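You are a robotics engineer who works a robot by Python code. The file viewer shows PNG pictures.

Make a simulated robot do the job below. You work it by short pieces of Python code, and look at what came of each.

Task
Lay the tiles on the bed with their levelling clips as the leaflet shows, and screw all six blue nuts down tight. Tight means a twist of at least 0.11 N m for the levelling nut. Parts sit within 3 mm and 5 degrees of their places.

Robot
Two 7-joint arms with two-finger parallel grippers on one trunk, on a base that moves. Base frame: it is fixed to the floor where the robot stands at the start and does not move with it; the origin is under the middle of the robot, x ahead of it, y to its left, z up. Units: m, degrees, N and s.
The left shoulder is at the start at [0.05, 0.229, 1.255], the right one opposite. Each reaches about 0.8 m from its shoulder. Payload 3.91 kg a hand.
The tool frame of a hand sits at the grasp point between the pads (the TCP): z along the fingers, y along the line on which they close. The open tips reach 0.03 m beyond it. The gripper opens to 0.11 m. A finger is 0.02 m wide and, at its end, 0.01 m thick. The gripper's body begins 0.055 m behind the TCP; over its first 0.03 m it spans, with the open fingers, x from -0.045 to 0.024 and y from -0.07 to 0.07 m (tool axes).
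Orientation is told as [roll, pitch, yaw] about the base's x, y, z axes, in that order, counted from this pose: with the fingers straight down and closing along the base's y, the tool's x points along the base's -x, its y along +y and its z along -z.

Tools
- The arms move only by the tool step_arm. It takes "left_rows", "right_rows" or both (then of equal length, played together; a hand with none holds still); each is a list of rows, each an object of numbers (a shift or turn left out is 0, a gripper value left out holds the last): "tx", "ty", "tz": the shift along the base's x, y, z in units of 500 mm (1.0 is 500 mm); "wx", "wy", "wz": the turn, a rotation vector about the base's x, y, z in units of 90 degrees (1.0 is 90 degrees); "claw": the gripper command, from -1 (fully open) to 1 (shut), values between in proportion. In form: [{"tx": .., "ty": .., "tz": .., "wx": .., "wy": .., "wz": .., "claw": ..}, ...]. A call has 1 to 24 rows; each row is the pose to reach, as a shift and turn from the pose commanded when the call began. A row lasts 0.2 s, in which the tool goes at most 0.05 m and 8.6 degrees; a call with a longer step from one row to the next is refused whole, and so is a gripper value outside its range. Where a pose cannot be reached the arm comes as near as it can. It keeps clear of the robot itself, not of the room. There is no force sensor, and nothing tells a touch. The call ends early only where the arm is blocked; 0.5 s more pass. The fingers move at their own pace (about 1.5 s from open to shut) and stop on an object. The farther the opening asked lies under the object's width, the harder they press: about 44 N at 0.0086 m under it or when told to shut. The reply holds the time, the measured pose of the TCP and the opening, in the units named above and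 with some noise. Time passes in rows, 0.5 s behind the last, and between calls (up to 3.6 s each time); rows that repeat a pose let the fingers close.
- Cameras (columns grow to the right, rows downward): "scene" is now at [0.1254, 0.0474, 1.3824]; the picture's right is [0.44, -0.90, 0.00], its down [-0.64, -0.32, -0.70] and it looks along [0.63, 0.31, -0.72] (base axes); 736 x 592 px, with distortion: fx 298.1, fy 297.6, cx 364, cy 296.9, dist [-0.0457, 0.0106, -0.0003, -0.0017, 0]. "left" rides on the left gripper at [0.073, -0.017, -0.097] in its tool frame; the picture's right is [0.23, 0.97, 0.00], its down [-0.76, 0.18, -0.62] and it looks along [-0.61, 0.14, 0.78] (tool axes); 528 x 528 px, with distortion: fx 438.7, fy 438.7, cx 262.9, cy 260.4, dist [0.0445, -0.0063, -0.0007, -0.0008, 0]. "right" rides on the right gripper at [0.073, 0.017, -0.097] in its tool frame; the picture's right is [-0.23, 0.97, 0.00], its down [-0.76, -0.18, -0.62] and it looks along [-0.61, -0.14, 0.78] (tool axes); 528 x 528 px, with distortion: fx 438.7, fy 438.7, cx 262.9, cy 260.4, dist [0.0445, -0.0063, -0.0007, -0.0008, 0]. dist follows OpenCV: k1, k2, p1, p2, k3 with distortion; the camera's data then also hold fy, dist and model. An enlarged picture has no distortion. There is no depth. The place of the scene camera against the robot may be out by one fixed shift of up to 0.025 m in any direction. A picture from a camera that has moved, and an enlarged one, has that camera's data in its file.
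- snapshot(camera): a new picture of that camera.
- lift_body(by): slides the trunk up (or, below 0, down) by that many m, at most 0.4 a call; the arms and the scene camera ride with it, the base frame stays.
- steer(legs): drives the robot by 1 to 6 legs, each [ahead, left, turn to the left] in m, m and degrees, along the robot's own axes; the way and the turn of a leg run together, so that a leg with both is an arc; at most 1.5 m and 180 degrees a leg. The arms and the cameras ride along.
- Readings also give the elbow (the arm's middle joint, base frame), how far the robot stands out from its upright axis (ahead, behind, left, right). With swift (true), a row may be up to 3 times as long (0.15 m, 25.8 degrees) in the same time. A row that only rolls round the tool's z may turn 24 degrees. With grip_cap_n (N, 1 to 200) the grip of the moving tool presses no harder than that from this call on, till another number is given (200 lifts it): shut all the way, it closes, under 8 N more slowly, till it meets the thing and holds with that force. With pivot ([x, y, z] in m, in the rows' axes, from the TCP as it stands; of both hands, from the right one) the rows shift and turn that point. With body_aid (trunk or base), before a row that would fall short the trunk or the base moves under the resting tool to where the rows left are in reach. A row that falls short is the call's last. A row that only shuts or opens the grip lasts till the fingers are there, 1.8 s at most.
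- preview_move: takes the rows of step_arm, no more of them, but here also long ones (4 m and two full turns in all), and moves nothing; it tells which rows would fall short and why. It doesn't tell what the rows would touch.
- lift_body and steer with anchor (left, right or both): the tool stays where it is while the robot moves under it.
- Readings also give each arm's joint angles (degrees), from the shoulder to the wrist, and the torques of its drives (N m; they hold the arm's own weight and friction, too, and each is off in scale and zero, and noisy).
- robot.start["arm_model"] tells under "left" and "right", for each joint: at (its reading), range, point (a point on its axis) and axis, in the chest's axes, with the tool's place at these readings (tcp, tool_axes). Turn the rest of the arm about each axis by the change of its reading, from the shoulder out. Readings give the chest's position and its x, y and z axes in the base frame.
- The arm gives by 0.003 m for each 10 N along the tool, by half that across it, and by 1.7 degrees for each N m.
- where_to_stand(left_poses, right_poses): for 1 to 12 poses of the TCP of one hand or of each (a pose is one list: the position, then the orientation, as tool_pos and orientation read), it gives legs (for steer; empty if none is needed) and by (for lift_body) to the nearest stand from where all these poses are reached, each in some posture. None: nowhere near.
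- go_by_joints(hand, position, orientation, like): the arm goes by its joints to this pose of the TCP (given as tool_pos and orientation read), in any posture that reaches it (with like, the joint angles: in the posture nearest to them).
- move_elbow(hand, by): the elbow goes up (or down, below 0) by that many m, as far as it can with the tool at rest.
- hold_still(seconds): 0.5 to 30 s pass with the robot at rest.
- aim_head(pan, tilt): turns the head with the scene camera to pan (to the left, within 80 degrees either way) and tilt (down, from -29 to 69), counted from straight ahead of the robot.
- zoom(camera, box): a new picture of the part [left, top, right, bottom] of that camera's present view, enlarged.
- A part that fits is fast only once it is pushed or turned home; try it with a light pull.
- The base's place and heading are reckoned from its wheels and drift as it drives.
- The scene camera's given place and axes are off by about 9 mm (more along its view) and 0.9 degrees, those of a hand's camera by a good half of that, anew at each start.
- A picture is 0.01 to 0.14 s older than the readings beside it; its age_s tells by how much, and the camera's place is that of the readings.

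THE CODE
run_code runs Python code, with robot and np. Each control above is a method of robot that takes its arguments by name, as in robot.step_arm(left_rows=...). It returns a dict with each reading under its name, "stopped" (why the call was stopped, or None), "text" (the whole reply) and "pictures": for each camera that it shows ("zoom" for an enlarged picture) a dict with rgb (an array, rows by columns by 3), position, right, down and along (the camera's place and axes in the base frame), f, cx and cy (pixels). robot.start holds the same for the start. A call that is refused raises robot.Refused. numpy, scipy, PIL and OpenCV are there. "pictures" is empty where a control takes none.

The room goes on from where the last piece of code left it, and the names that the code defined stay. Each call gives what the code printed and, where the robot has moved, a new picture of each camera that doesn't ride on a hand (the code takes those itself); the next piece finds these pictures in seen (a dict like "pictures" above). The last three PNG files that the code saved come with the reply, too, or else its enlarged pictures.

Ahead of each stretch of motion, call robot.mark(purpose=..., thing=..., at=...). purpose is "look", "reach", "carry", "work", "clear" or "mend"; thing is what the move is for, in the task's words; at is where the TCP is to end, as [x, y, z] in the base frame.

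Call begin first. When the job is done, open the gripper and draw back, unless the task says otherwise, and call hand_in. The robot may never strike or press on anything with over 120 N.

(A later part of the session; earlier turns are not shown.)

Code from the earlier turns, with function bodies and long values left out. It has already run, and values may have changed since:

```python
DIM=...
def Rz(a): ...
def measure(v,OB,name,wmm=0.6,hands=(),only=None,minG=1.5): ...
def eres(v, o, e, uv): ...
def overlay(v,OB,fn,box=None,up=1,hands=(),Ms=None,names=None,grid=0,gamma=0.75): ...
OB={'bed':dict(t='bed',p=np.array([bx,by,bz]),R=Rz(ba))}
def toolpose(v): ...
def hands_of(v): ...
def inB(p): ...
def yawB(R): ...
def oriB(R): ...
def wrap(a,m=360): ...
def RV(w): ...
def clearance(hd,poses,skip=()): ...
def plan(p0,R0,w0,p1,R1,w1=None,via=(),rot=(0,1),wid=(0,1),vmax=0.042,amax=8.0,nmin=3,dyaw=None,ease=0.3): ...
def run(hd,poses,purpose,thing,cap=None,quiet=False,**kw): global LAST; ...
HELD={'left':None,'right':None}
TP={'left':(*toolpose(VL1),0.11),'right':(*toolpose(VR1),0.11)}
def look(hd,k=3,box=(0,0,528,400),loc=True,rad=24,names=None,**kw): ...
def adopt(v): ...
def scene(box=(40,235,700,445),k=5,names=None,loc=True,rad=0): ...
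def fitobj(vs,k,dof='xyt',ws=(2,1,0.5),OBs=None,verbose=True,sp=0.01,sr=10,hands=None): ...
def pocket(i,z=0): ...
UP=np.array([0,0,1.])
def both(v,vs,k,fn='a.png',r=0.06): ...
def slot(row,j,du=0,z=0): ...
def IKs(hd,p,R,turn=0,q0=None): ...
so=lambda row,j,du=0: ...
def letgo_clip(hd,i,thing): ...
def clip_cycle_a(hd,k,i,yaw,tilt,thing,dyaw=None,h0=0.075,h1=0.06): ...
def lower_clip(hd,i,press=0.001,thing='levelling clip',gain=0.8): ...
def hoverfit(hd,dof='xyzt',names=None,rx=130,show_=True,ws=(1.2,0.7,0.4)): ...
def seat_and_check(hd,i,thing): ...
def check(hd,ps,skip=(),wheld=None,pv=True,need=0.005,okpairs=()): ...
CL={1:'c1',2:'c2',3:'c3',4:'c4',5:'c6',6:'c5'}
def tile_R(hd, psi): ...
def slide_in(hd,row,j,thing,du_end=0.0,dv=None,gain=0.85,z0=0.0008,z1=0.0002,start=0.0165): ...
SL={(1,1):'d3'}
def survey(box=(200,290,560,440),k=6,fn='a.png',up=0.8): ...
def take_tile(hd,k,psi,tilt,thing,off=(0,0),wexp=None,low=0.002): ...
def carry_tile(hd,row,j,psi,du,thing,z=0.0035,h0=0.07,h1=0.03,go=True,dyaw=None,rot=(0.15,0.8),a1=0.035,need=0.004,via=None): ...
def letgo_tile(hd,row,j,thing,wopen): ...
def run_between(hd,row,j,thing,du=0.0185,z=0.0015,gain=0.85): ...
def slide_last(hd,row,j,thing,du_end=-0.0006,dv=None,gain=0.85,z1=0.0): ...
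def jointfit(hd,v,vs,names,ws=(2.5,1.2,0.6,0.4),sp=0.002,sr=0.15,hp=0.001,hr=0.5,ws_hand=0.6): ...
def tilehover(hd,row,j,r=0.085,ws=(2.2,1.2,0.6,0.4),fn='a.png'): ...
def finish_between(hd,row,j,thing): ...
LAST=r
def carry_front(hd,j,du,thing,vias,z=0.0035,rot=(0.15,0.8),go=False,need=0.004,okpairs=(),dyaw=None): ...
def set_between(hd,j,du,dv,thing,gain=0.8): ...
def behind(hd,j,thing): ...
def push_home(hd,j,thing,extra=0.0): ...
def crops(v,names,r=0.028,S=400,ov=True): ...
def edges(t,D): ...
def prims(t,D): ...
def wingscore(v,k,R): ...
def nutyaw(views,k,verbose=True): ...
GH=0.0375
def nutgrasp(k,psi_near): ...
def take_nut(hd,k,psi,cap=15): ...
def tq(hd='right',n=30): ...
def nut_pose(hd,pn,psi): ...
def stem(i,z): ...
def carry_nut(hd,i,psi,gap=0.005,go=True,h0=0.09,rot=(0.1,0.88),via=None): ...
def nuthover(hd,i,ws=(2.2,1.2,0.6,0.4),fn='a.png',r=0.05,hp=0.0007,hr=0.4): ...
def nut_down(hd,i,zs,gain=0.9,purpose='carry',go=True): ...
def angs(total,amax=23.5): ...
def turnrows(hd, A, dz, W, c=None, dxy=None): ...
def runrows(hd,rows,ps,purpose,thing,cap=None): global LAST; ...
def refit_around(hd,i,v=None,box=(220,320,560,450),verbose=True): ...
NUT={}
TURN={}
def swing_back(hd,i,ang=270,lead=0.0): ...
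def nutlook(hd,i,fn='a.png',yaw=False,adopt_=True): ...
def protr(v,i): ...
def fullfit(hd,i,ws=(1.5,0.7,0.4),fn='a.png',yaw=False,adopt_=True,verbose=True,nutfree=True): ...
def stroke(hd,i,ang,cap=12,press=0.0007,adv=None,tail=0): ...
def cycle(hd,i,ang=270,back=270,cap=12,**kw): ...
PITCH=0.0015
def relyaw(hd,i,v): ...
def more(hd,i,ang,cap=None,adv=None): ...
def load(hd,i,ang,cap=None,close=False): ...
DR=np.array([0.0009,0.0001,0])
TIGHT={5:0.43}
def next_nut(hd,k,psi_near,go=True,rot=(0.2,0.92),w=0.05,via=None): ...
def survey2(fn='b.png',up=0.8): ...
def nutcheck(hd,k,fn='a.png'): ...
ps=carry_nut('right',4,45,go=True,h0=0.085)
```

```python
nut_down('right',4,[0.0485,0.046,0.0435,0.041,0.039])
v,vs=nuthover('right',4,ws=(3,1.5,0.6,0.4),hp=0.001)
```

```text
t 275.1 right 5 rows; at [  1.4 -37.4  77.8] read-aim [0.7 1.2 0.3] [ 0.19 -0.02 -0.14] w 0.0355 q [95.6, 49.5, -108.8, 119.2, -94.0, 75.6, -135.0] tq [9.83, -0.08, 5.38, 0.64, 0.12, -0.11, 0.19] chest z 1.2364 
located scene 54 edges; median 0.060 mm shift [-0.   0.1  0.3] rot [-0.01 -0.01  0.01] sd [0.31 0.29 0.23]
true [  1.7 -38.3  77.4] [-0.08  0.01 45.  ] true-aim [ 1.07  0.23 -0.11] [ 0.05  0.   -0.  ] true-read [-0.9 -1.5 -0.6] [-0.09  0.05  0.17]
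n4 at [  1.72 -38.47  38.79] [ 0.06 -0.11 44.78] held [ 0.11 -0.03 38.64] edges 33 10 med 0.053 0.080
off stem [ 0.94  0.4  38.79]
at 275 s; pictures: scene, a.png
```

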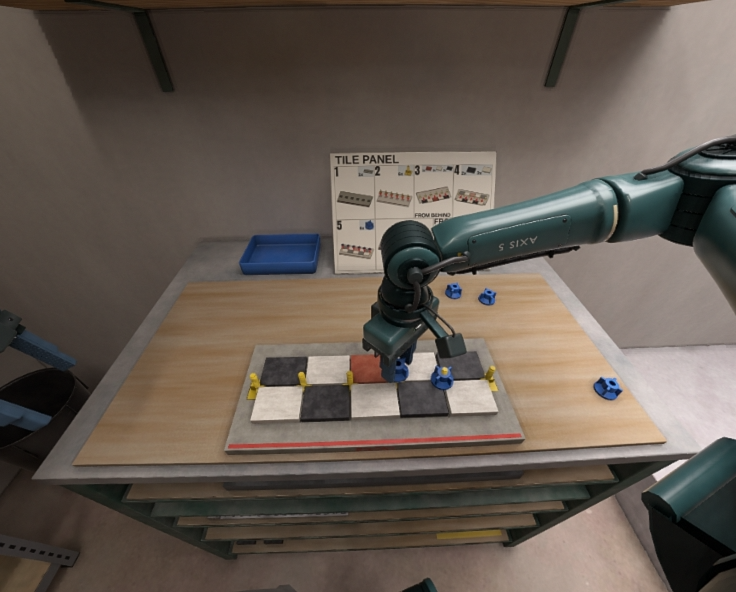

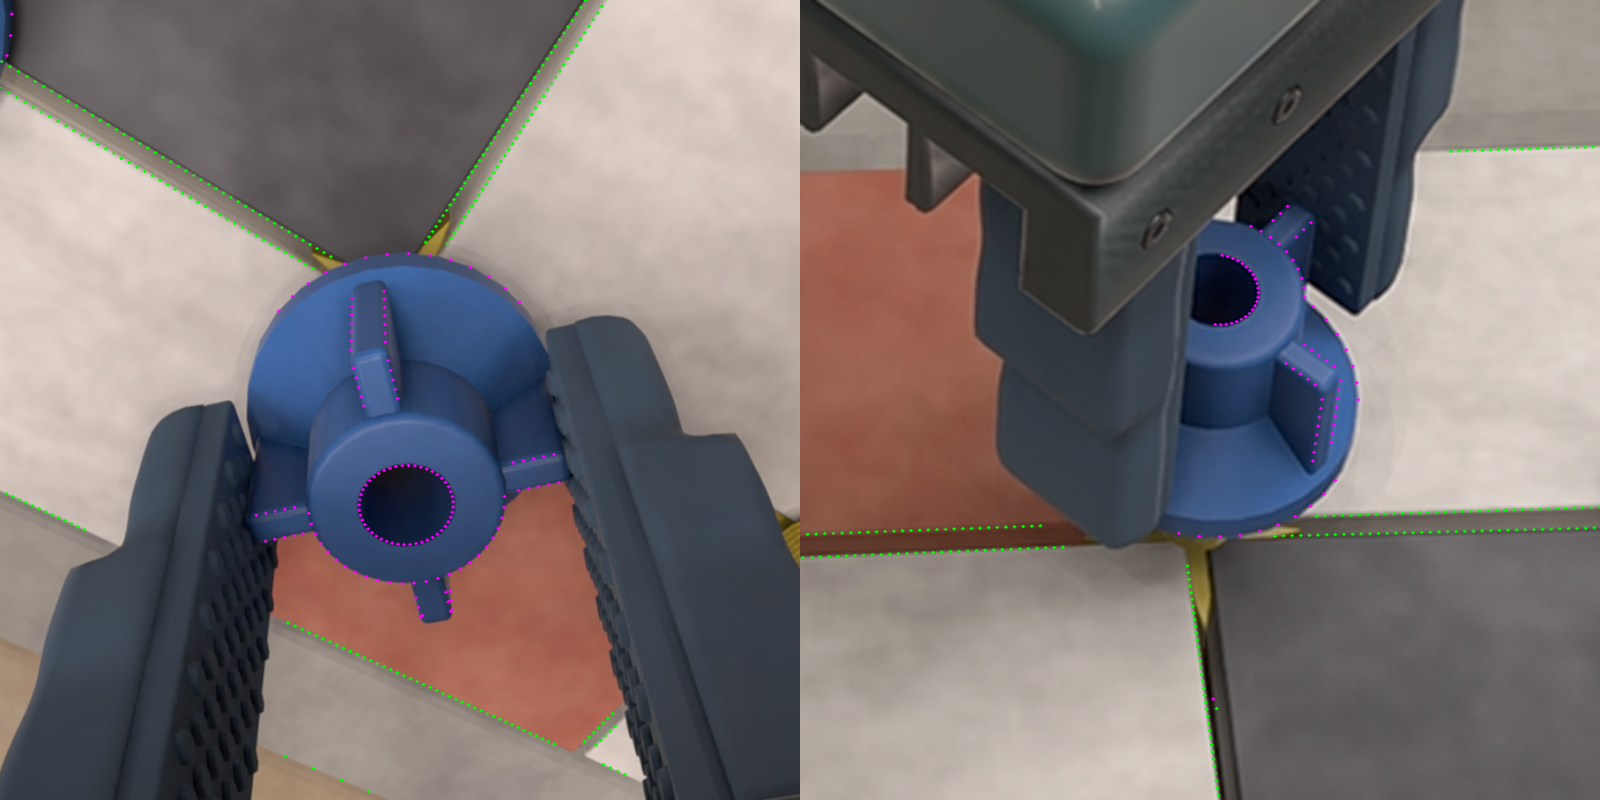

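```python
Z0=0.0179
def seat(hd,i,k):
    q=inB(OB[k]['p']); e=np.linalg.norm((q-inB(stem(i,0)))[:2])
    nut_down(hd,i,[0.0345,0.027,0.021,0.017,Z0-0.0024],gain=0.55)
    NUT[i]=k; TURN[i]=0; aim=TP[hd]; OB[k]=dict(OB[k]); OB[k]['p']=OB[k]['p']+0.002*UP; TP[hd]=(aim[0]+0.002*UP,aim[1],0.0)
    v,vs=fullfit(hd,i,adopt_=False); h=protr(v,i); pt,Rt=toolpose(v); press=pt[2]-aim[0][2]; print('  press %.1f mm'%(press*1000))
    TP[hd]=(np.r_[pt[:2],aim[0][2]],Rt,0.0); HELD[hd]=None; return v,press,h
def first_stroke(hd,i,press,ang=270):
    k=NUT[i]; c=OB[k]['p']; B=OB['bed']['R']; A=angs(-ang); f=A/A[-1]; adv=PITCH*ang/360
    q=inB(c)-inB(pocket(i,0)); home=-B@np.r_[q[:2],0]*0.4
    rows,ps=turnrows(hd,A,f*(press-0.0009-adv),[0.0]*len(A),c=c,dxy=[min(1,3*g)*home-B@DR*g*ang/270 for g in f])
    r=runrows(hd,rows,ps,'work','blue nut'); TURN[i]+=ang
    OB[k]=dict(OB[k]); OB[k]['R']=Rz(np.radians(-ang))@OB[k]['R']; OB[k]['p']=OB[k]['p']-adv*UP+home
    v,vs=fullfit(hd,i,adopt_=False,fn='b.png'); h=protr(v,i); print('  turned',TURN[i]); return v,h
v,press,h=seat('right',4,'n4')
if 0.0017<h<0.0032 and 0.001<press<0.0045: v,h=first_stroke('right',4,press)
```

```text
t 276.3 right 5 rows; at [  0.1 -37.8  57.3] read-aim [-1.2  0.8  3.2] [ 0.2  -0.09 -0.04] w 0.0355 q [93.0, 49.0, -109.9, 118.4, -96.9, 73.5, -134.6] tq [7.26, -0.16, 3.9, 0.85, -0.08, -0.36, 0.24] chest z 1.2365 
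  tiles r(0.8,0.4,0.4°) w4(1.0,0.1,0.0°) w3(0.6,-0.3,0.5°) d4(1.0,0.4,-0.4°) | med 0.14 hand-aim [-0.37 -0.34 -0.02] ori [-0.09 -0.01 44.98]
  nut off pocket [0.87 0.18] z 17.36 yaw 44.8 (expected 44.8) in hand [ 0.03  0.01 38.76] rel yaw -0.1
  stem stands out 2.1 mm (side 0.1, score 39.1) -> gap to tiles 6.84
  press 2.0 mm
t 279.3 right 13 rows; read-aim [-0.1  2.1  1.6] [ 0.07 -0.08 -0.22] w 0.0355 q [83.9, 50.7, -99.1, 118.8, -100.4, 79.8, 135.0] tq [8.49, 2.01, 4.64, 1.36, 0.01, 0.26, 0.19] 
  tiles r(0.7,0.4,0.3°) w4(0.8,0.2,-0.2°) w3(0.6,0.2,0.7°) d4(0.9,-0.4,-0.5°) | med 0.11 hand-aim [1.13 0.45 0.89] ori [ -0.12   0.1  135.04]
  nut off pocket [0.85 0.45] z 16.18 yaw 44.7 (expected 44.8) in hand [ 0.03 -0.03 38.81] rel yaw -0.3
  stem stands out 3.3 mm (side 0.0, score 36.8) -> gap to tiles 5.64
  turned 270
at 279 s; pictures: scene, a.png, b.png
```

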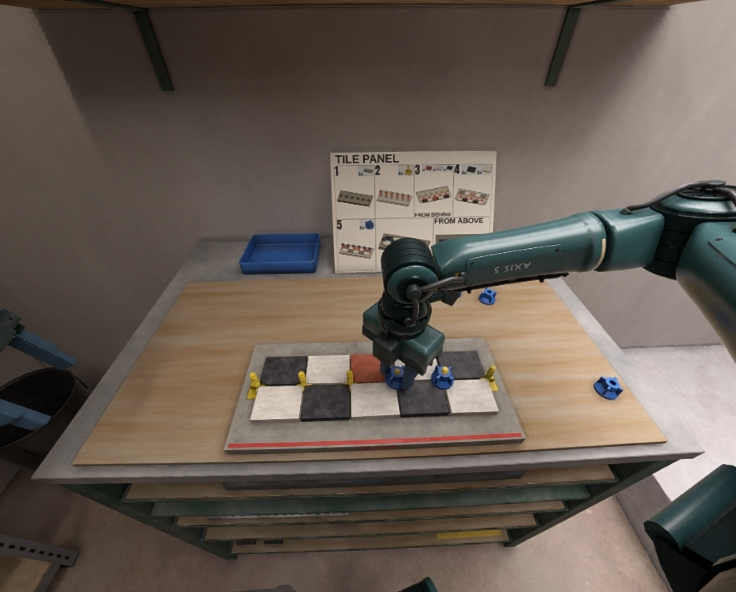

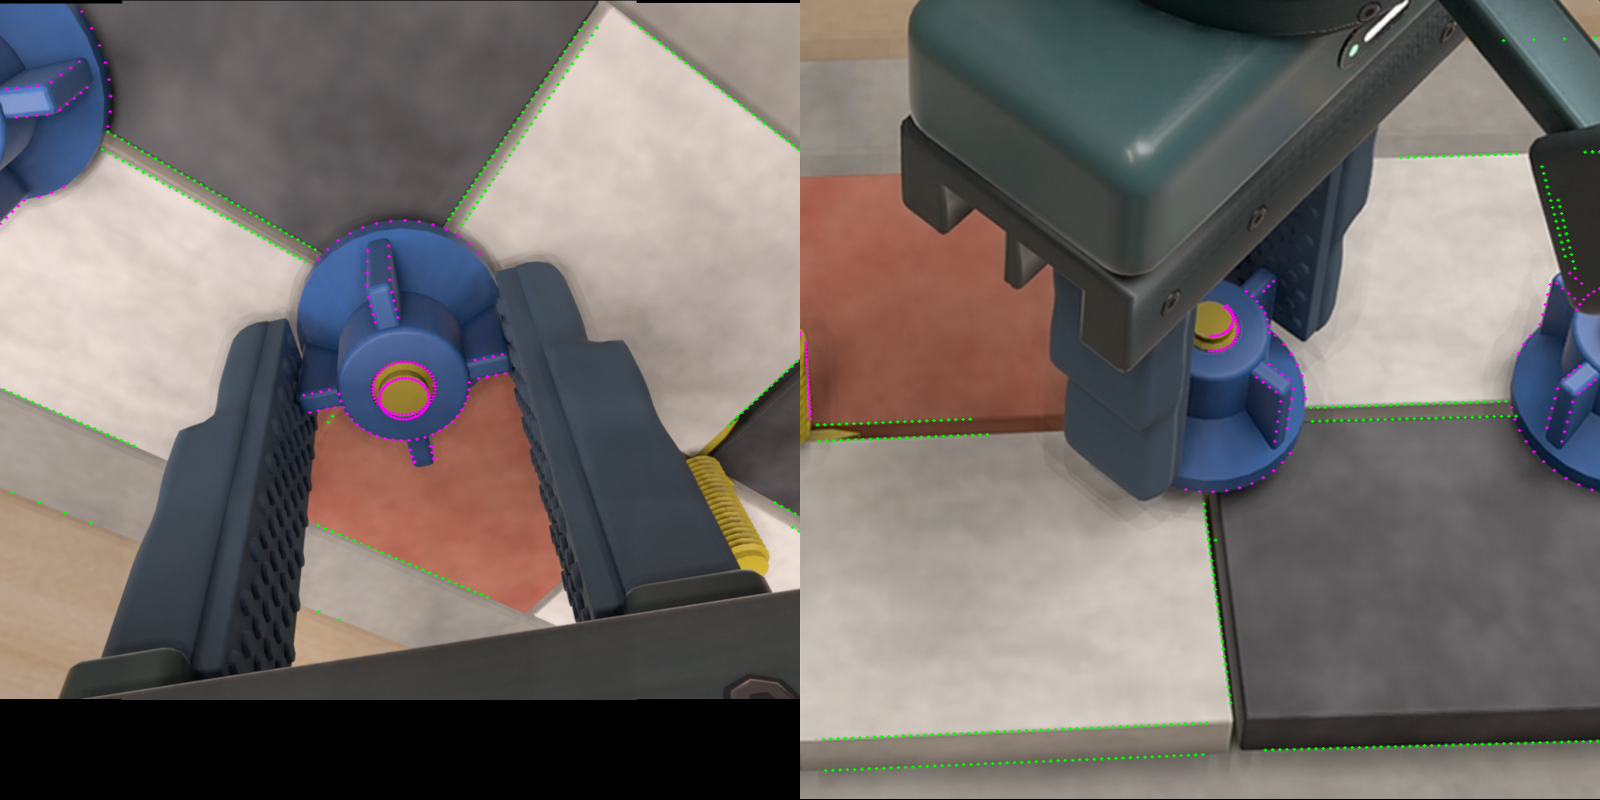

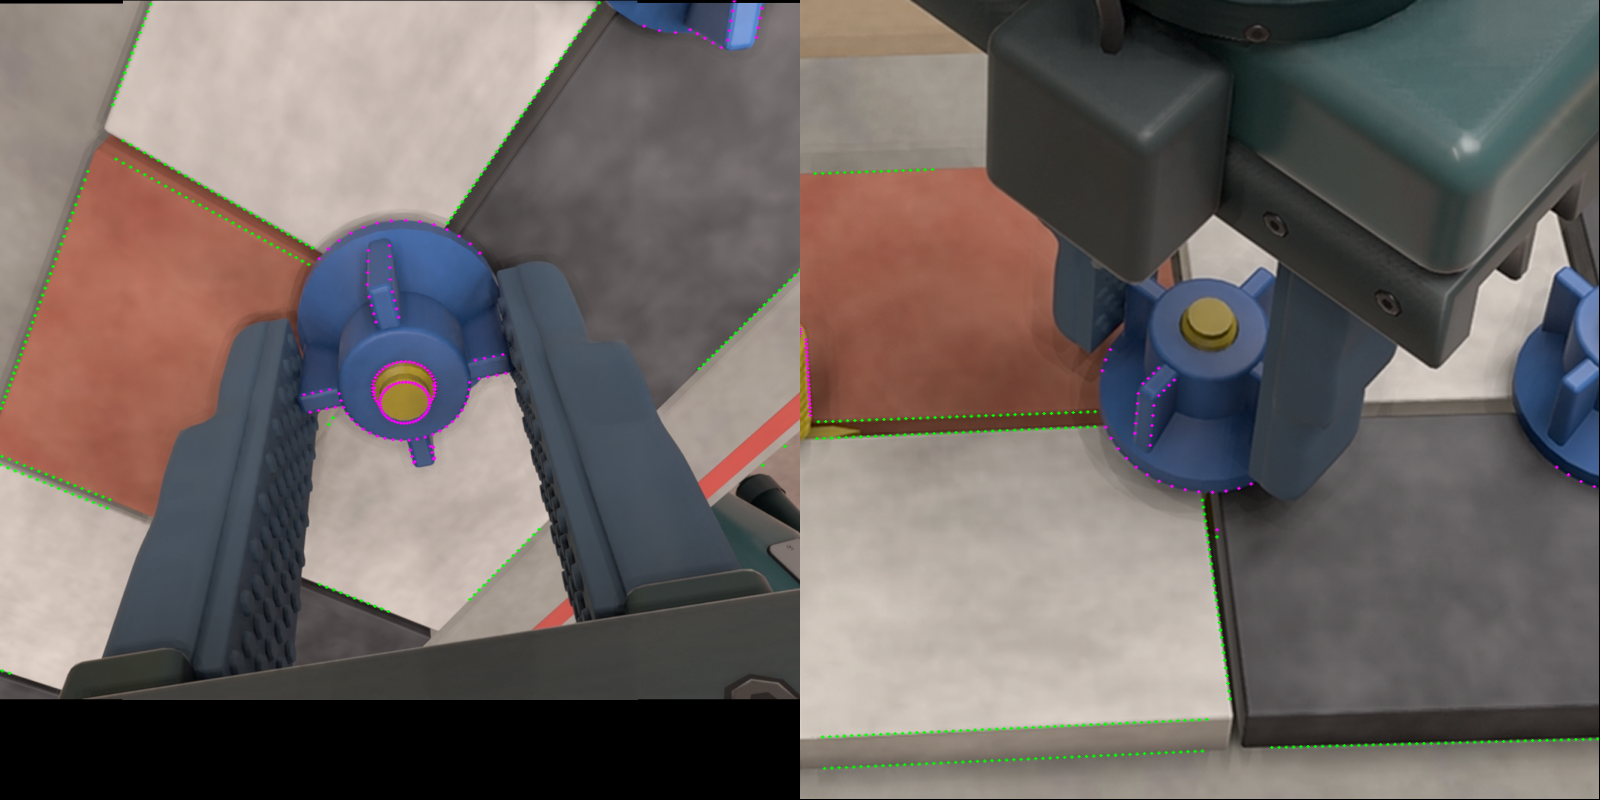

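```python
def cycles(hd,i,n):
    for m in range(n):
        swing_back(hd,i,270); v,vs=fullfit(hd,i,fn=None)
        pt,Rt=toolpose(v); hp=Rt.T@(OB[NUT[i]]['p']-pt)
        if abs(relyaw(hd,i,v))>4 or np.linalg.norm(hp[:2])>0.003 or abs(hp[2]-GH)>0.0025: print('CHECK before grip'); return v,None
        stroke(hd,i,270); v,vs=fullfit(hd,i,adopt_=False,fn='a.png' if m==n-1 else None); h=protr(v,i); print('  turned',TURN[i])
        if abs(relyaw(hd,i,v))>3 or LAST[hd+'_width']<0.0343 or abs(h-0.0021-PITCH*TURN[i]/360)>0.0006: print('CHECK after stroke'); both(v,vs,NUT[i]); return v,None
    return v,h
v,h=cycles('right',4,4)
```

```text
t 282.7 right 14 rows; read-aim [0.8 0.6 0.9] [0.06 0.07 0.18] w 0.0451 q [92.1, 48.9, -109.9, 118.1, -97.7, 73.2, -134.9] tq [9.74, 0.34, 5.3, 0.98, 0.14, -0.05, 0.22] 
  tiles r(0.9,0.5,0.5°) w4(1.0,0.2,-0.0°) w3(0.5,0.1,0.7°) d4(1.0,0.4,-0.4°) | med 0.14 hand-aim [ 0.46  0.13 -0.75] ori [-0.07 -0.12 45.26]
  nut off pocket [0.81 0.46] z 16.52 yaw 44.8 (expected 44.7) in hand [ 0.51  0.32 36.4 ] rel yaw -0.5
t 286.8 right 14 rows; read-aim [-1.   2.9  1.1] [-0.13 -0.32 -0.31] w 0.0351 q [83.8, 50.5, -99.8, 118.7, -100.8, 79.1, 135.0] tq [9.96, 1.33, 5.47, 1.61, 0.13, 0.05, 0.14] 
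  tiles r(0.8,0.4,0.3°) w4(0.8,0.3,-0.2°) w3(0.4,0.4,0.5°) d4(0.5,-0.5,-0.2°) | med 0.11 hand-aim [0.78 0.22 0.46] ori [ -0.15   0.08 135.07]
  nut off pocket [0.47 0.3 ] z 15.27 yaw 44.6 (expected 44.8) in hand [ 0.55 -0.   36.3 ] rel yaw -0.5
  stem stands out 4.5 mm (side 0.0, score 35.4) -> gap to tiles 4.44
  turned 540
t 290.3 right 14 rows; read-aim [0.3 0.9 1.8] [-0.18  0.13 -0.01] w 0.0456 q [92.2, 48.8, -110.1, 118.1, -97.7, 73.2, -134.7] tq [9.67, 1.01, 5.47, 1.55, 0.15, -0.09, 0.22] 
  tiles r(0.8,0.6,0.4°) w4(0.9,0.2,-0.1°) w3(0.3,0.3,0.5°) d4(0.6,0.3,-0.1°) | med 0.14 hand-aim [ 0.06 -0.08  0.18] ori [-0.23  0.09 45.29]
  nut off pocket [0.4  0.34] z 15.41 yaw 44.9 (expected 44.6) in hand [-0.05  0.32 37.53] rel yaw -0.4
t 294.4 right 14 rows; read-aim [-1.2  1.4  1.6] [-0.17  0.15 -0.53] w 0.0354 q [84.4, 50.5, -100.1, 118.7, -100.4, 79.1, 135.1] tq [9.2, 1.13, 5.16, 1.34, 0.03, -0.24, 0.14] 
  tiles r(0.7,0.4,0.2°) w4(0.7,0.3,-0.2°) w3(0.2,0.4,0.4°) d4(0.2,-0.6,-0.1°) | med 0.12 hand-aim [1.24 0.02 0.47] ori [ -0.04   0.09 134.84]
  nut off pocket [0.37 0.34] z 13.99 yaw 44.9 (expected 44.9) in hand [-0.35 -0.02 37.6 ] rel yaw 0.0
  stem stands out 5.6 mm (side 0.1, score 33.4) -> gap to tiles 3.34
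  turned 810
t 297.9 right 14 rows; read-aim [0.2 1.4 1.9] [ 0.01  0.03 -0.13] w 0.0454 q [93.6, 48.5, -111.3, 118.3, -97.0, 72.8, -134.4] tq [10.26, 0.1, 5.49, 1.15, 0.27, 0.05, 0.23] 
  tiles r(0.8,0.4,0.4°) w4(0.8,0.2,-0.0°) w3(0.2,0.3,0.4°) d4(0.3,0.3,0.1°) | med 0.14 hand-aim [0.08 0.43 0.37] ori [-0.33  0.09 45.18]
  nut off pocket [0.18 0.34] z 14.32 yaw 45.3 (expected 44.9) in hand [ 0.43  0.11 37.54] rel yaw 0.1
t 302.1 right 14 rows; read-aim [-1.   2.4  0.5] [ 0.05  0.08 -0.12] w 0.0354 q [83.5, 50.5, -99.6, 118.7, -101.0, 79.1, 134.9] tq [9.48, 1.3, 5.72, 1.39, 0.17, -0.01, 0.24] 
  tiles r(0.7,0.4,0.3°) w4(0.8,0.3,-0.2°) w3(0.1,0.4,0.3°) d4(0.3,-0.5,-0.0°) | med 0.12 hand-aim [ 1.4  -0.02  0.06] ori [ -0.14  -0.03 135.09]
  nut off pocket [0.53 0.23] z 12.93 yaw 45.1 (expected 45.3) in hand [ 0.35  0.01 37.16] rel yaw 0.0
  stem stands out 6.6 mm (side 0.1, score 32.2) -> gap to tiles 2.34
  turned 1080
t 305.6 right 14 rows; read-aim [0.1 1.6 0.4] [ 0.3   0.17 -0.02] w 0.0453 q [92.1, 48.8, -110.5, 118.1, -98.0, 72.7, -134.6] tq [9.63, 0.62, 5.41, 1.15, 0.16, -0.05, 0.22] 
  tiles r(0.8,-0.5,0.4°) w4(0.9,0.2,-0.0°) w3(0.1,0.3,0.3°) d4(0.3,0.3,0.1°) | med 0.14 hand-aim [-0.5  -0.22 -0.44] ori [-0.12 -0.02 45.24]
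  nut off pocket [0.33 0.32] z 13.16 yaw 45.3 (expected 45.1) in hand [-0.42  0.09 36.83] rel yaw 0.1
t 309.7 right 14 rows; read-aim [0.7 1.7 1.2] [ 0.04 -0.07 -0.68] w 0.0355 q [83.0, 50.5, -99.6, 118.3, -101.4, 79.0, 135.0] tq [8.87, 1.51, 5.21, 1.45, 0.18, -0.09, 0.24] 
  tiles r(0.7,-1.0,0.1°) w4(0.7,0.2,-0.2°) w3(0.1,0.4,0.3°) d4(0.3,-0.5,-0.0°) | med 0.12 hand-aim [1.21 0.12 0.67] ori [ -0.09   0.03 134.84]
  nut off pocket [0.49 0.23] z 11.83 yaw 44.8 (expected 45.3) in hand [-0.47  0.02 37.  ] rel yaw -0.0
  stem stands out 7.8 mm (side 0.0, score 32.0) -> gap to tiles 1.14
  turned 1350
at 310 s; pictures: scene, a.png
```

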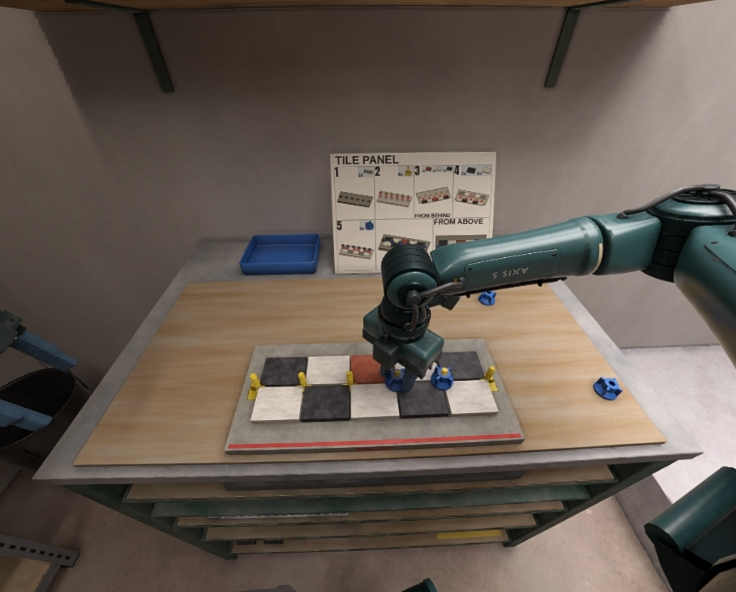

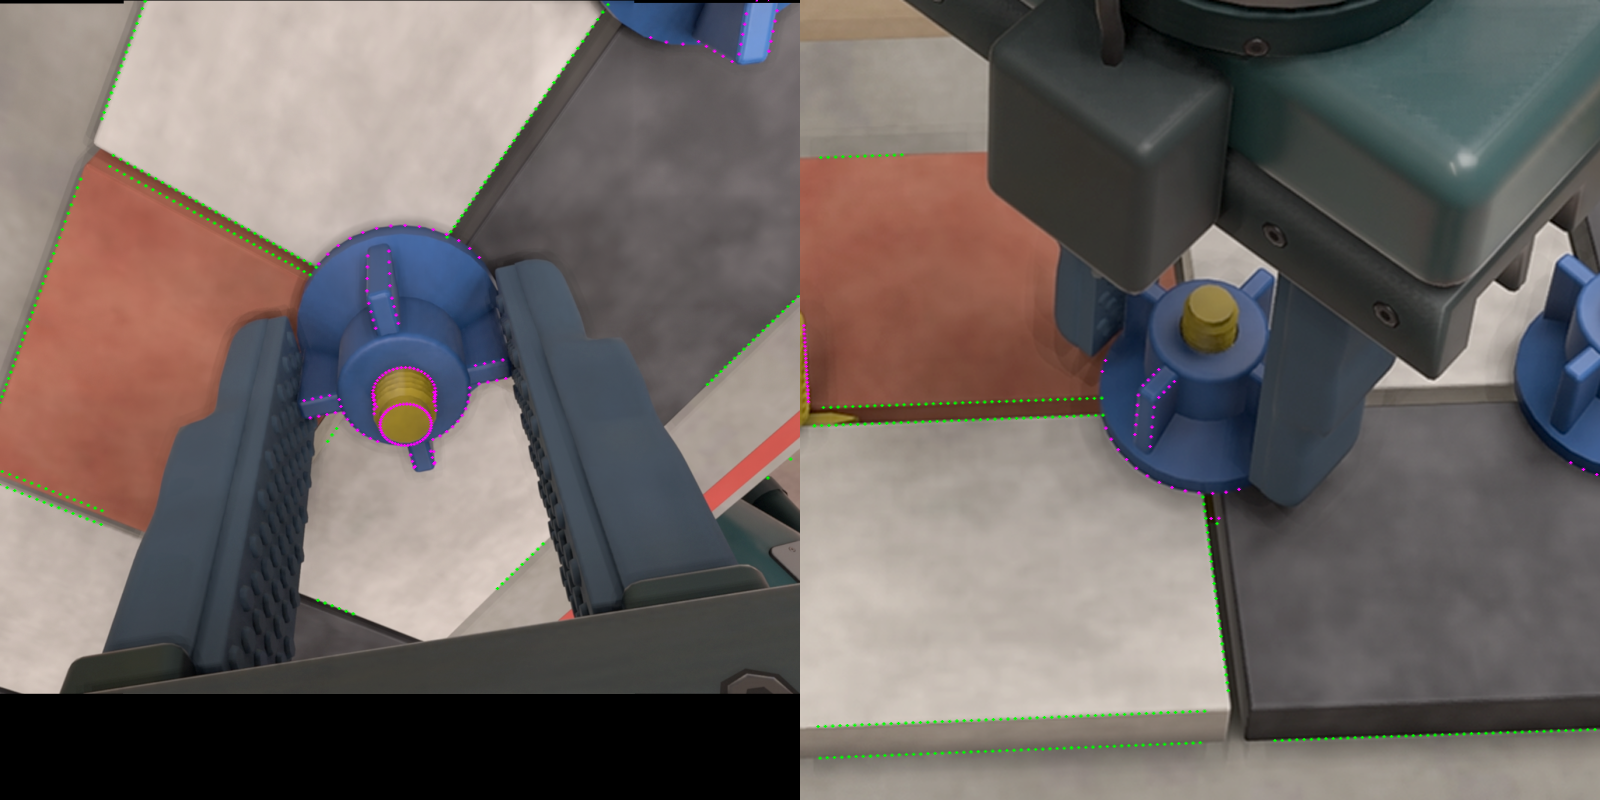

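```python
OB['r']['p']=slot(1,3)+OB['bed']['R']@[0.0008,0.0004,0]
def tighten(hd,i,first,step,back=180,cap=12,nmax=6):
    swing_back(hd,i,back); v,vs=fullfit(hd,i,fn=None); r0=relyaw(hd,i,v)
    pt,Rt=toolpose(v); hp=Rt.T@(OB[NUT[i]]['p']-pt)
    if abs(r0)>4 or np.linalg.norm(hp[:2])>0.003 or abs(hp[2]-GH)>0.0025: print('CHECK before grip'); return v
    stroke(hd,i,first,cap=cap,press=0.0004)
    for n in range(nmax):
        v,vs=fullfit(hd,i,adopt_=False,yaw=True); protr(v,i); t7=LAST[hd+'_joint torques'][6]; ry=relyaw(hd,i,v); print('  turned',TURN[i],'slip %.1f'%(ry-r0),'j7',t7)
        if t7>0.37 or ry-r0>3 or n==nmax-1: break
        k=NUT[i]; A=[-step*0.6,-step] if step>8 else [-step]; rows,ps=turnrows(hd,A,[0]*len(A),[0.0]*len(A)); runrows(hd,rows,ps,'work','blue nut'); TURN[i]+=step
        OB[k]=dict(OB[k]); OB[k]['R']=Rz(np.radians(-step))@OB[k]['R']
    return v
v=tighten('right',4,85,12)
```

```text
t 312.4 right 10 rows; read-aim [-1.   2.  -0.2] [ 0.17  0.29 -0.08] w 0.0455 q [89.6, 49.2, -107.6, 117.7, -98.4, 74.3, -45.2] tq [9.74, 0.87, 5.63, 1.09, 0.29, -0.04, 0.23] 
  tiles r(0.7,0.5,0.4°) w4(0.8,0.1,-0.1°) w3(0.2,0.4,0.4°) d4(0.4,-0.7,0.1°) | med 0.14 hand-aim [-0.05  1.17 -0.51] ori [ -0.08   0.1  -44.7 ]
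  nut off pocket [0.46 0.34] z 11.92 yaw 44.9 (expected 44.8) in hand [-0.82 -0.69 36.9 ] rel yaw -0.4
t 314.6 right 6 rows; read-aim [-1.   1.   1.8] [ 0.28  0.19 -0.44] w 0.0354 q [87.1, 50.3, -103.6, 118.3, -99.2, 76.6, 39.8] tq [9.66, 1.63, 5.6, 0.27, -0.4, -0.01, 0.24] 
n4 yaw 50.9 score 25.2 median 8.1
  tiles r(0.7,0.5,0.4°) w4(1.0,0.1,-0.1°) w3(0.2,0.4,0.4°) d4(0.4,-0.6,0.0°) | med 0.12 hand-aim [ 1.02 -0.05  1.06] ori [  -0.34    0.24 -129.91]
  nut off pocket [1.09 0.37] z 12.55 yaw 51.0 (expected 49.9) in hand [-0.62  0.14 36.57] rel yaw 0.9
  stem stands out 8.0 mm (side 0.1, score 33.8) -> gap to tiles 0.94
  turned 1435 slip 1.3 j7 0.24
t 315.3 right 2 rows; read-aim [-1.   1.   1.8] [ 0.16  0.   -0.14] w 0.0354 q [86.4, 50.4, -102.8, 118.4, -99.6, 77.2, 51.5] tq [10.52, 1.49, 6.26, 0.4, -0.38, -0.02, 0.35] 
n4 yaw 40.0 score 26.0 median 8.7
  tiles r(0.6,0.5,0.0°) w4(0.9,0.5,0.4°) w3(0.2,0.4,0.5°) d4(0.3,-0.5,-0.1°) | med 0.15 hand-aim [1.03 0.32 0.79] ori [  -0.18   -0.09 -141.47]
  nut off pocket [0.69 0.55] z 11.67 yaw 39.5 (expected 39.0) in hand [-0.84  0.01 37.19] rel yaw 0.9
  stem stands out 8.0 mm (side 0.1, score 30.9) -> gap to tiles 0.94
  turned 1447 slip 1.3 j7 0.35
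t 316.0 right 2 rows; read-aim [-0.6  1.2  1.8] [ 0.15 -0.03 -0.24] w 0.0354 q [85.6, 50.4, -101.8, 118.4, -99.9, 77.8, 63.5] tq [9.71, 1.86, 5.76, 1.29, 0.14, 0.07, 0.43] 
n4 yaw 28.5 score 25.3 median 8.7
  tiles r(0.6,0.6,0.2°) w4(0.9,0.2,0.4°) w3(0.2,0.4,0.3°) d4(0.1,-0.5,-0.2°) | med 0.16 hand-aim [1.33 0.22 1.09] ori [  -0.03    0.13 -153.78]
  nut off pocket [0.61 0.42] z 11.98 yaw 29.3 (expected 27.5) in hand [-1.34 -0.02 37.18] rel yaw 3.0
  stem stands out 8.2 mm (side 0.1, score 32.4) -> gap to tiles 0.74
  turned 1459 slip 3.4 j7 0.43
at 316 s; pictures: scene, a.png
```

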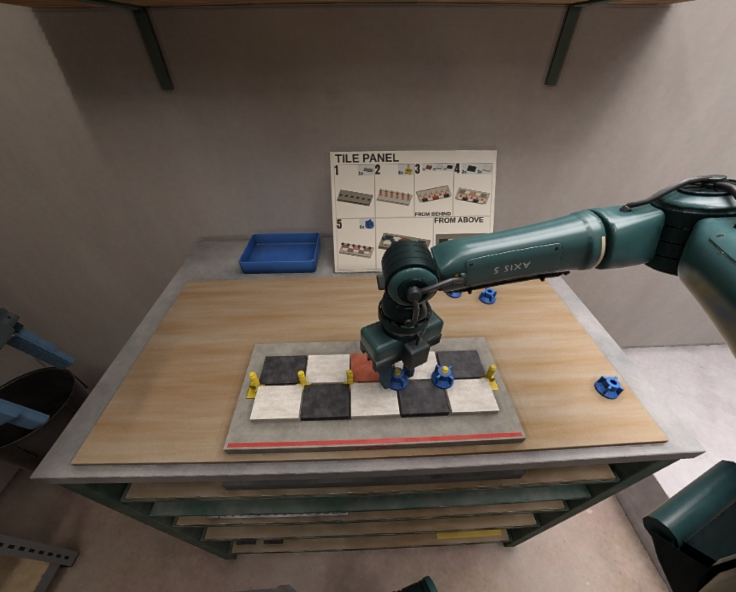

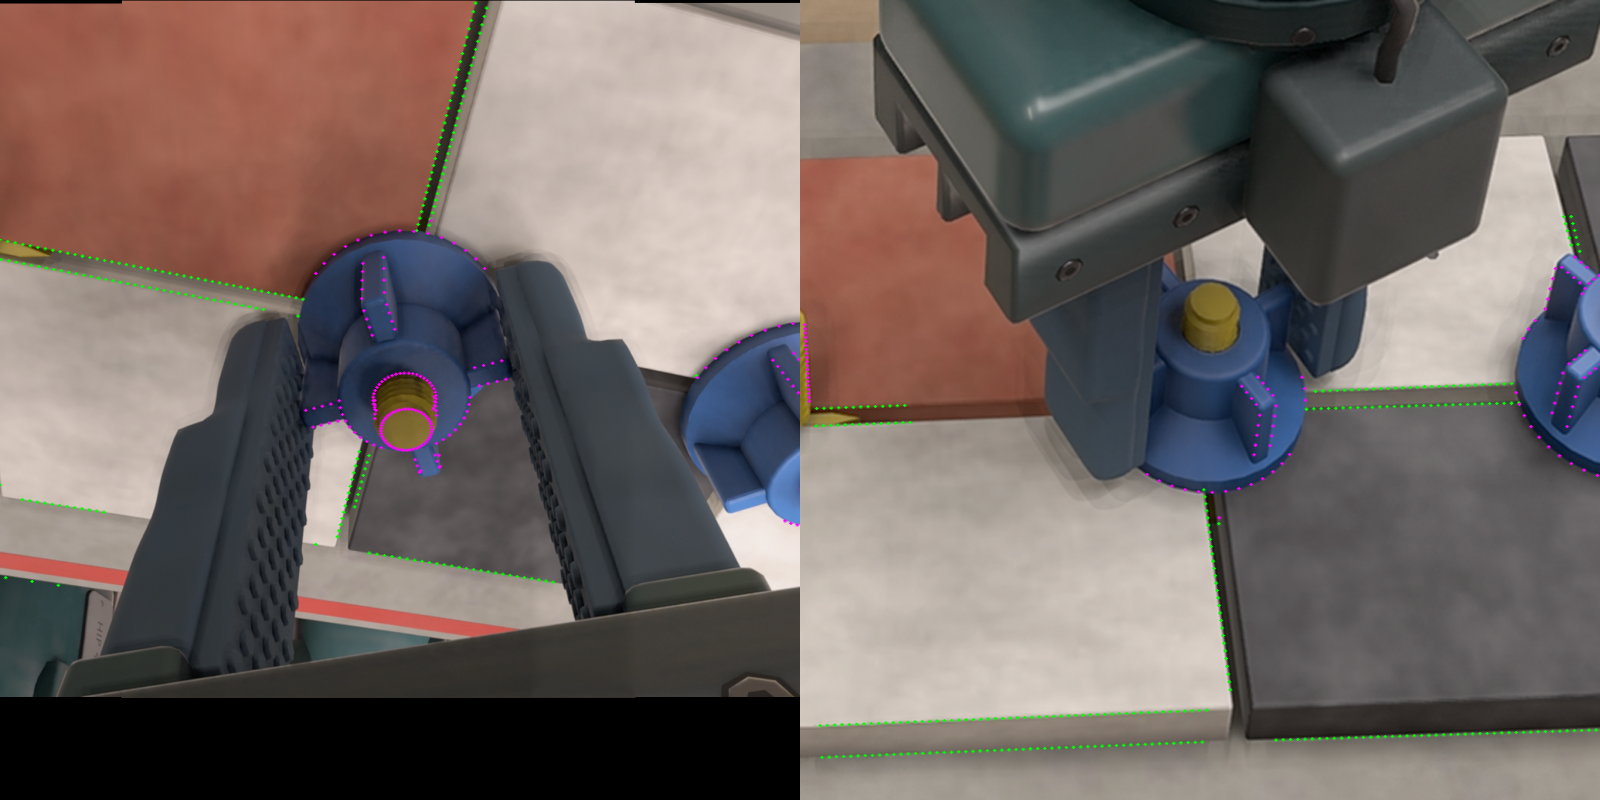

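```python
def snug(hd,i,step,cap=15):
    k=NUT[i]; rows,ps=turnrows(hd,[-step*0.6,-step],[0,0],[0.0,0.0]); runrows(hd,rows,ps,'work','blue nut',cap=cap); TURN[i]+=step
    OB[k]=dict(OB[k]); OB[k]['R']=Rz(np.radians(-step))@OB[k]['R']
    v,vs=fullfit(hd,i,adopt_=False,yaw=True); protr(v,i); print('  turned',TURN[i],'j7',LAST[hd+'_joint torques'][6]); return v
v=snug('right',4,6)
```

```text
t 316.6 right 2 rows; read-aim [-0.6  1.2  1.8] [ 0.24 -0.01  0.36] w 0.0351 q [85.2, 50.5, -101.4, 118.5, -100.1, 78.0, 68.9] tq [9.77, 1.78, 5.94, 1.31, 0.12, -0.01, 0.53] 
n4 yaw 24.3 score 25.1 median 8.3
  tiles r(0.7,0.6,0.3°) w4(0.8,0.2,-0.4°) w3(0.2,0.4,0.4°) d4(0.2,-0.5,-0.1°) | med 0.16 hand-aim [1.4  0.14 1.09] ori [  -0.01    0.18 -159.  ]
  nut off pocket [0.64 0.4 ] z 11.94 yaw 24.6 (expected 23.3) in hand [-1.4   0.01 37.21] rel yaw 3.6
  stem stands out 8.2 mm (side 0.2, score 31.0) -> gap to tiles 0.74
  turned 1465 j7 0.53
at 317 s; pictures: scene, a.png
```

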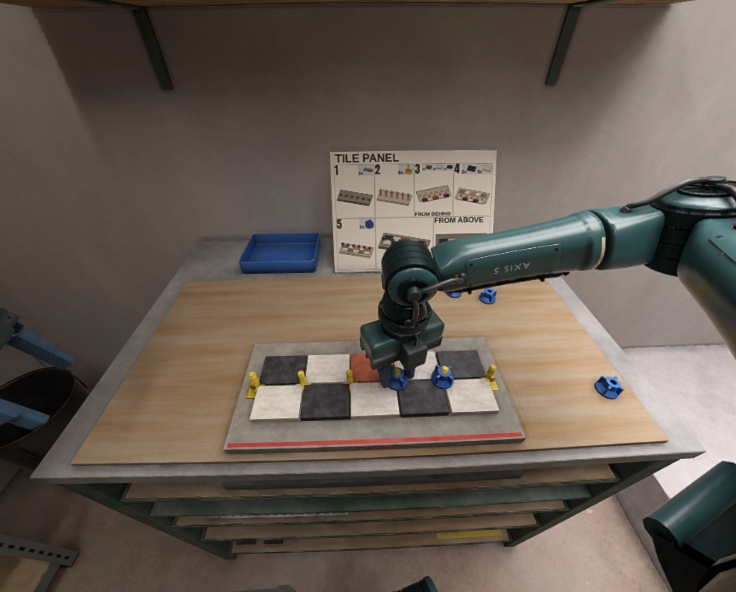

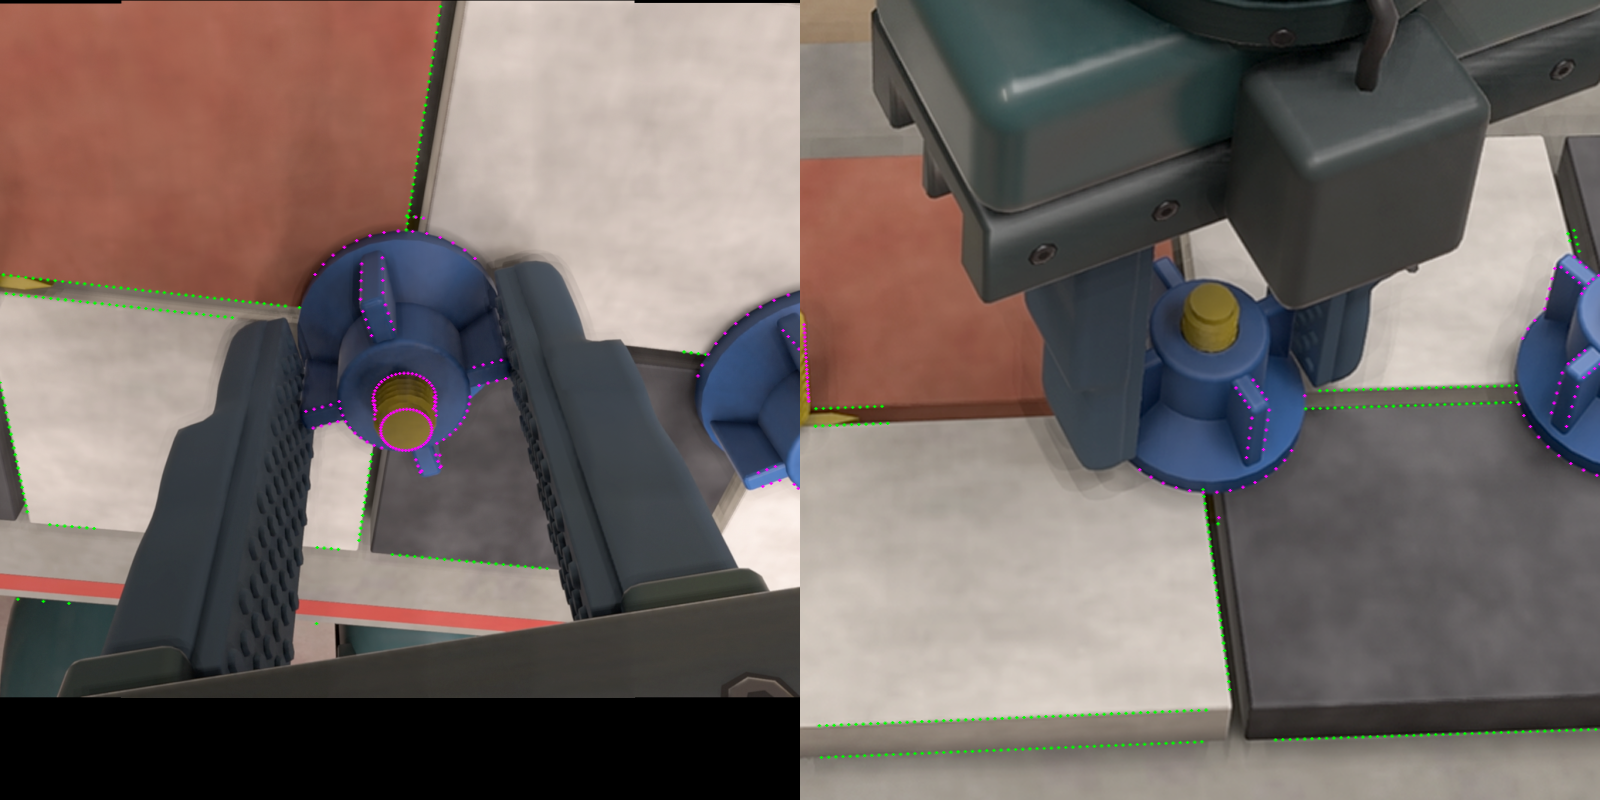

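```python
TIGHT[4]=0.53
def relax(hd,v):  # the hand's unloaded place, roughly
    TP[hd]=(TP[hd][0]+v.dev*[1,1,0.3],TP[hd][1],TP[hd][2])
relax('right',v)
ps=next_nut('right','n3',-87)
v=nutcheck('right','n3'); vs=survey2()
```

```text
psi -86.9 hand-n3 7.1@0 hand-board 7.5@0 hand-n2 43.9@0 hand-back 49.5@0 hand-bed 101.3@0
right 13 rows; clear: hand-n4 7.0@2 hand-w4 12.0@0 hand-w3 12.1@0 hand-r 12.1@0 hand-d4 12.3@0 | every row is in reach
{('hand', 'd4'): 12.3, ('hand', 'w3'): 12.1, ('hand', 'w4'): 12.0, ('hand', 'r'): 12.1, ('hand', 'c4'): 16.3, ('hand', 'n4'): 7.0}
t 320.4 right 13 rows; at [ 230.9 -281.3   55.8] read-aim [-0.3  0.3  1. ] [-0.21  0.29 -0.51] w 0.0499 q [84.5, 59.7, -97.7, 61.9, -86.6, 78.0, -70.2] tq [11.77, 1.8, 5.07, 0.62, 0.13, -0.12, 0.22] chest z 1.2351 
located right 18 edges; median 0.107 mm shift [ 1.1 -0.8 -0.1] rot [-0.06  0.1  -0.15] sd [0.38 0.45 0.26]
true [ 231.6 -282.8   54.8] [ -0.12  -0.02 -87.07] true-aim [ 0.4  -1.16 -0.03] [-0.03  0.12 -0.15] true-read [ 1.8 -2.  -0.3] [ 0.04 -0.1   0.37]
nut edges 18 med 0.112 wings 28.8
located scene 9 edges; median 0.044 mm shift [-0.2  0.2  0.1] rot [-0.02 -0.03  0.  ] sd [0.5  0.88 0.31]
d3(1, 1)(0.9,0.2,-0.1°) d2(1, 5)(0.3,-1.2,-0.5°) r(1, 3)(0.8,0.5,0.4°) w2(1, 2)(0.3,0.1,-0.3°) w4(1, 4)(0.9,0.1,-0.0°) w3(-1, 3)(0.3,0.4,0.5°) w5(-1, 5)(-0.3,-1.1,-0.1°) d4(-1, 4)(0.6,-0.6,-0.1°) w1(-1, 1)(-0.2,-0.4,0.3°) d1(-1, 2)(0.2,0.4,0.1°) 
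P1 [0.27 0.18] P2 [ 0.26 -0.07] P3 [-0.1  0.3] P4 nut [ 0.38  0.46 12.25] 24.3 P5 nut [-0.25  0.46 12.38] 36.8 P6 [-0.39 -0.74]
at 320 s; pictures: scene, a.png, b.png
```

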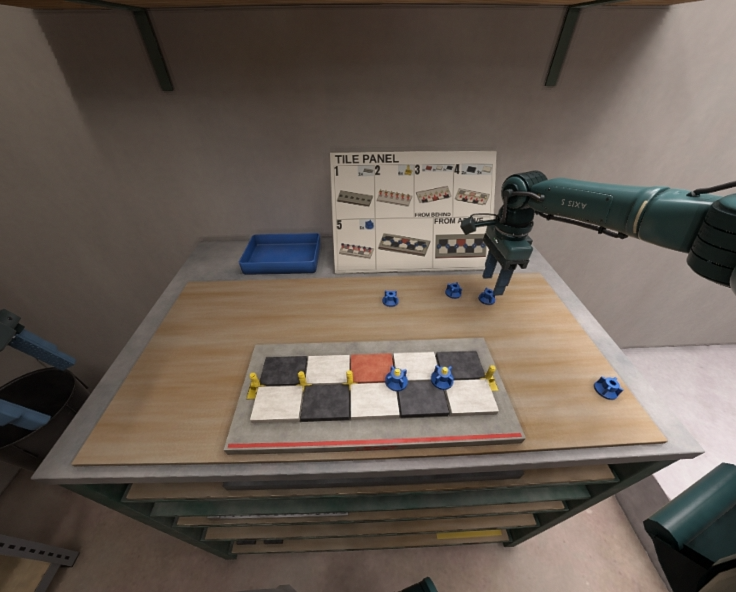

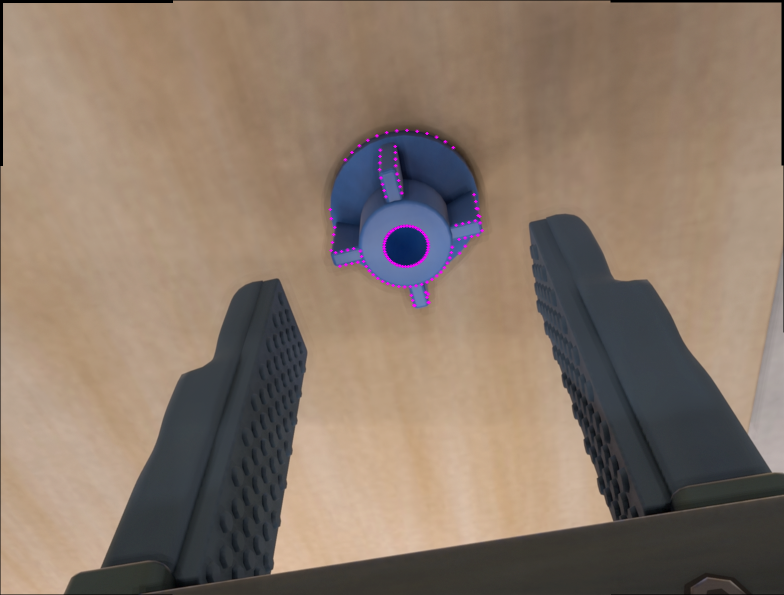

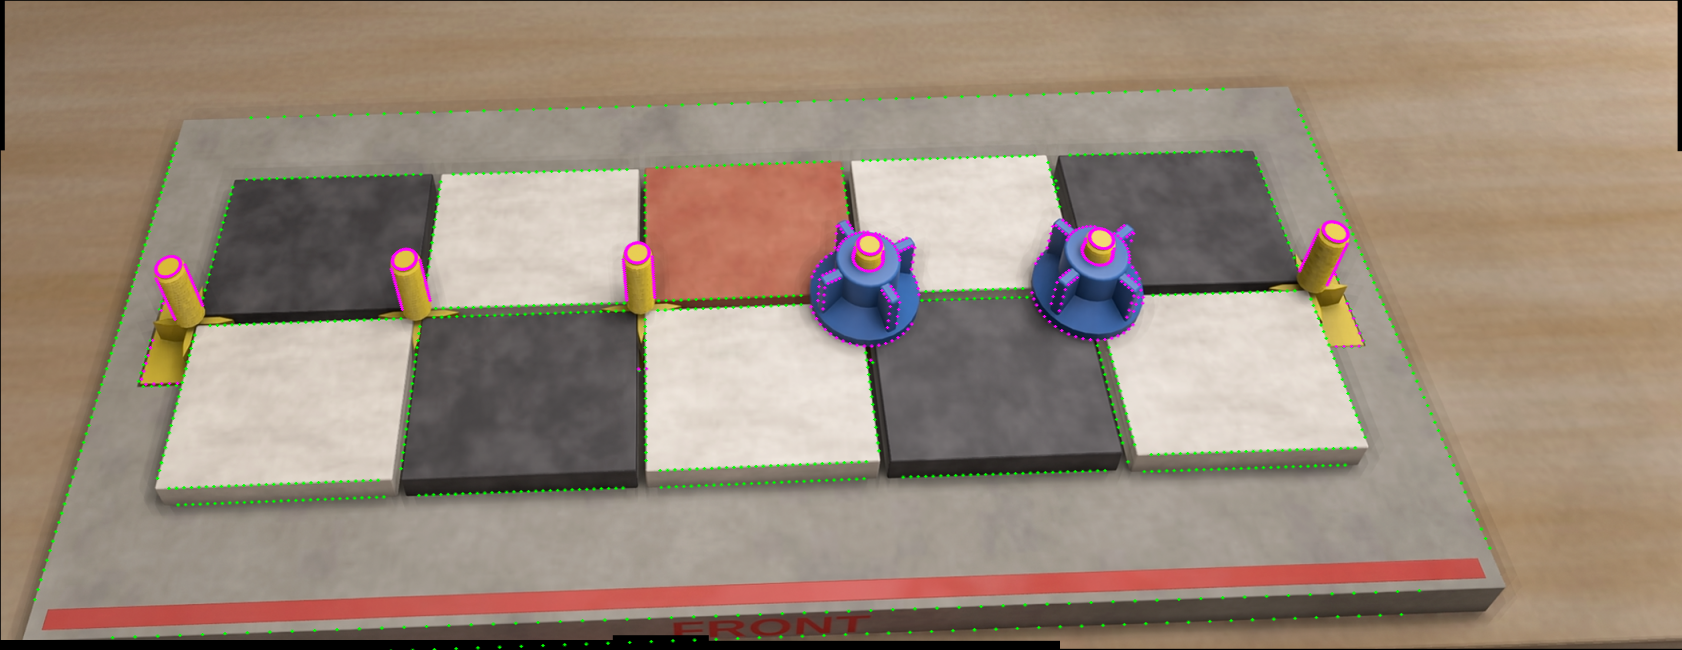

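```python
v=take_nut('right','n3',-87,cap=12)
assert abs(LAST['right_width']-0.0354)<0.001
ps=carry_nut('right',3,50,go=True,h0=0.085,rot=(0.06,0.92))
v,vs=nuthover('right',3)
```

```text
grasp clear hand-n3 7.1@0 hand-board 7.5@0 hand-n2 43.9@0 hand-back 49.5@0 hand-bed 101.3@0
t 322.8 right 5 rows; at [ 230.  -280.    21.5] read-aim [-1.2  1.6  1.7] [-0.21  0.19 -0.11] w 0.0352 q [80.3, 58.2, -97.9, 59.8, -86.3, 73.7, -71.2] tq [11.78, 2.47, 5.02, 0.42, 0.21, -0.05, 0.18] chest z 1.2351 
n3 at [ 231.21 -281.43  -17.56] ori [0.   0.   2.91] moved [0.01 0.17 0.07] [ 0.    0.   -0.16] edges [14] pts 168 med 0.116 sd [0.04 0.12 0.21 0.1 ]
n3 at [ 231.16 -281.39  -17.38] ori [-0.25  0.17  2.91] moved [-0.05  0.04  0.18] [-0.25  0.16  0.  ] edges [14] pts 170 med 0.107 sd [0.09 0.13 0.3  0.34 0.26 0.11]
held [ 0.21 -0.03 37.24] w 0.0352
right 20 rows; clear: n3-board 5.4@0 n3-c3 7.0@59 hand-board 12.7@0 hand-c3 19.1@59 n3-c4 33.8@45 | every row is in reach
{('hand', 'board'): 12.7, ('n3', 'board'): 5.4, ('hand', 'c3'): 19.1, ('n3', 'c3'): 7.0}
t 327.2 right 20 rows; at [-1.7 41.5 88. ] read-aim [-1.9  1.8  1.6] [-0.04  0.   -0.04] w 0.0353 q [89.6, 35.8, -98.5, 110.3, -93.1, 82.0, -134.9] tq [11.72, 0.37, 6.11, 0.92, 0.2, -0.07, 0.23] chest z 1.2337 
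located scene 54 edges; median 0.058 mm shift [-0.4  0.6  0. ] rot [-0.05 -0.06 -0.04] sd [0.28 0.27 0.23]
true [-1.4 39.5 87. ] [ 0.04  0.32 50.02] true-aim [-1.55 -0.08  0.5 ] [-0.17  0.03  0.02] true-read [-0.3 -1.1 -0.6] [-0.07 -0.01  0.11]
n3 at [-1.48 39.48 48.89] [  0.56  -0.21 139.98] held [-0.11 -0.01 38.07] edges 33 10 med 0.098 0.073
off stem [-1.38  0.06 48.89]
at 327 s; pictures: scene, a.png
```

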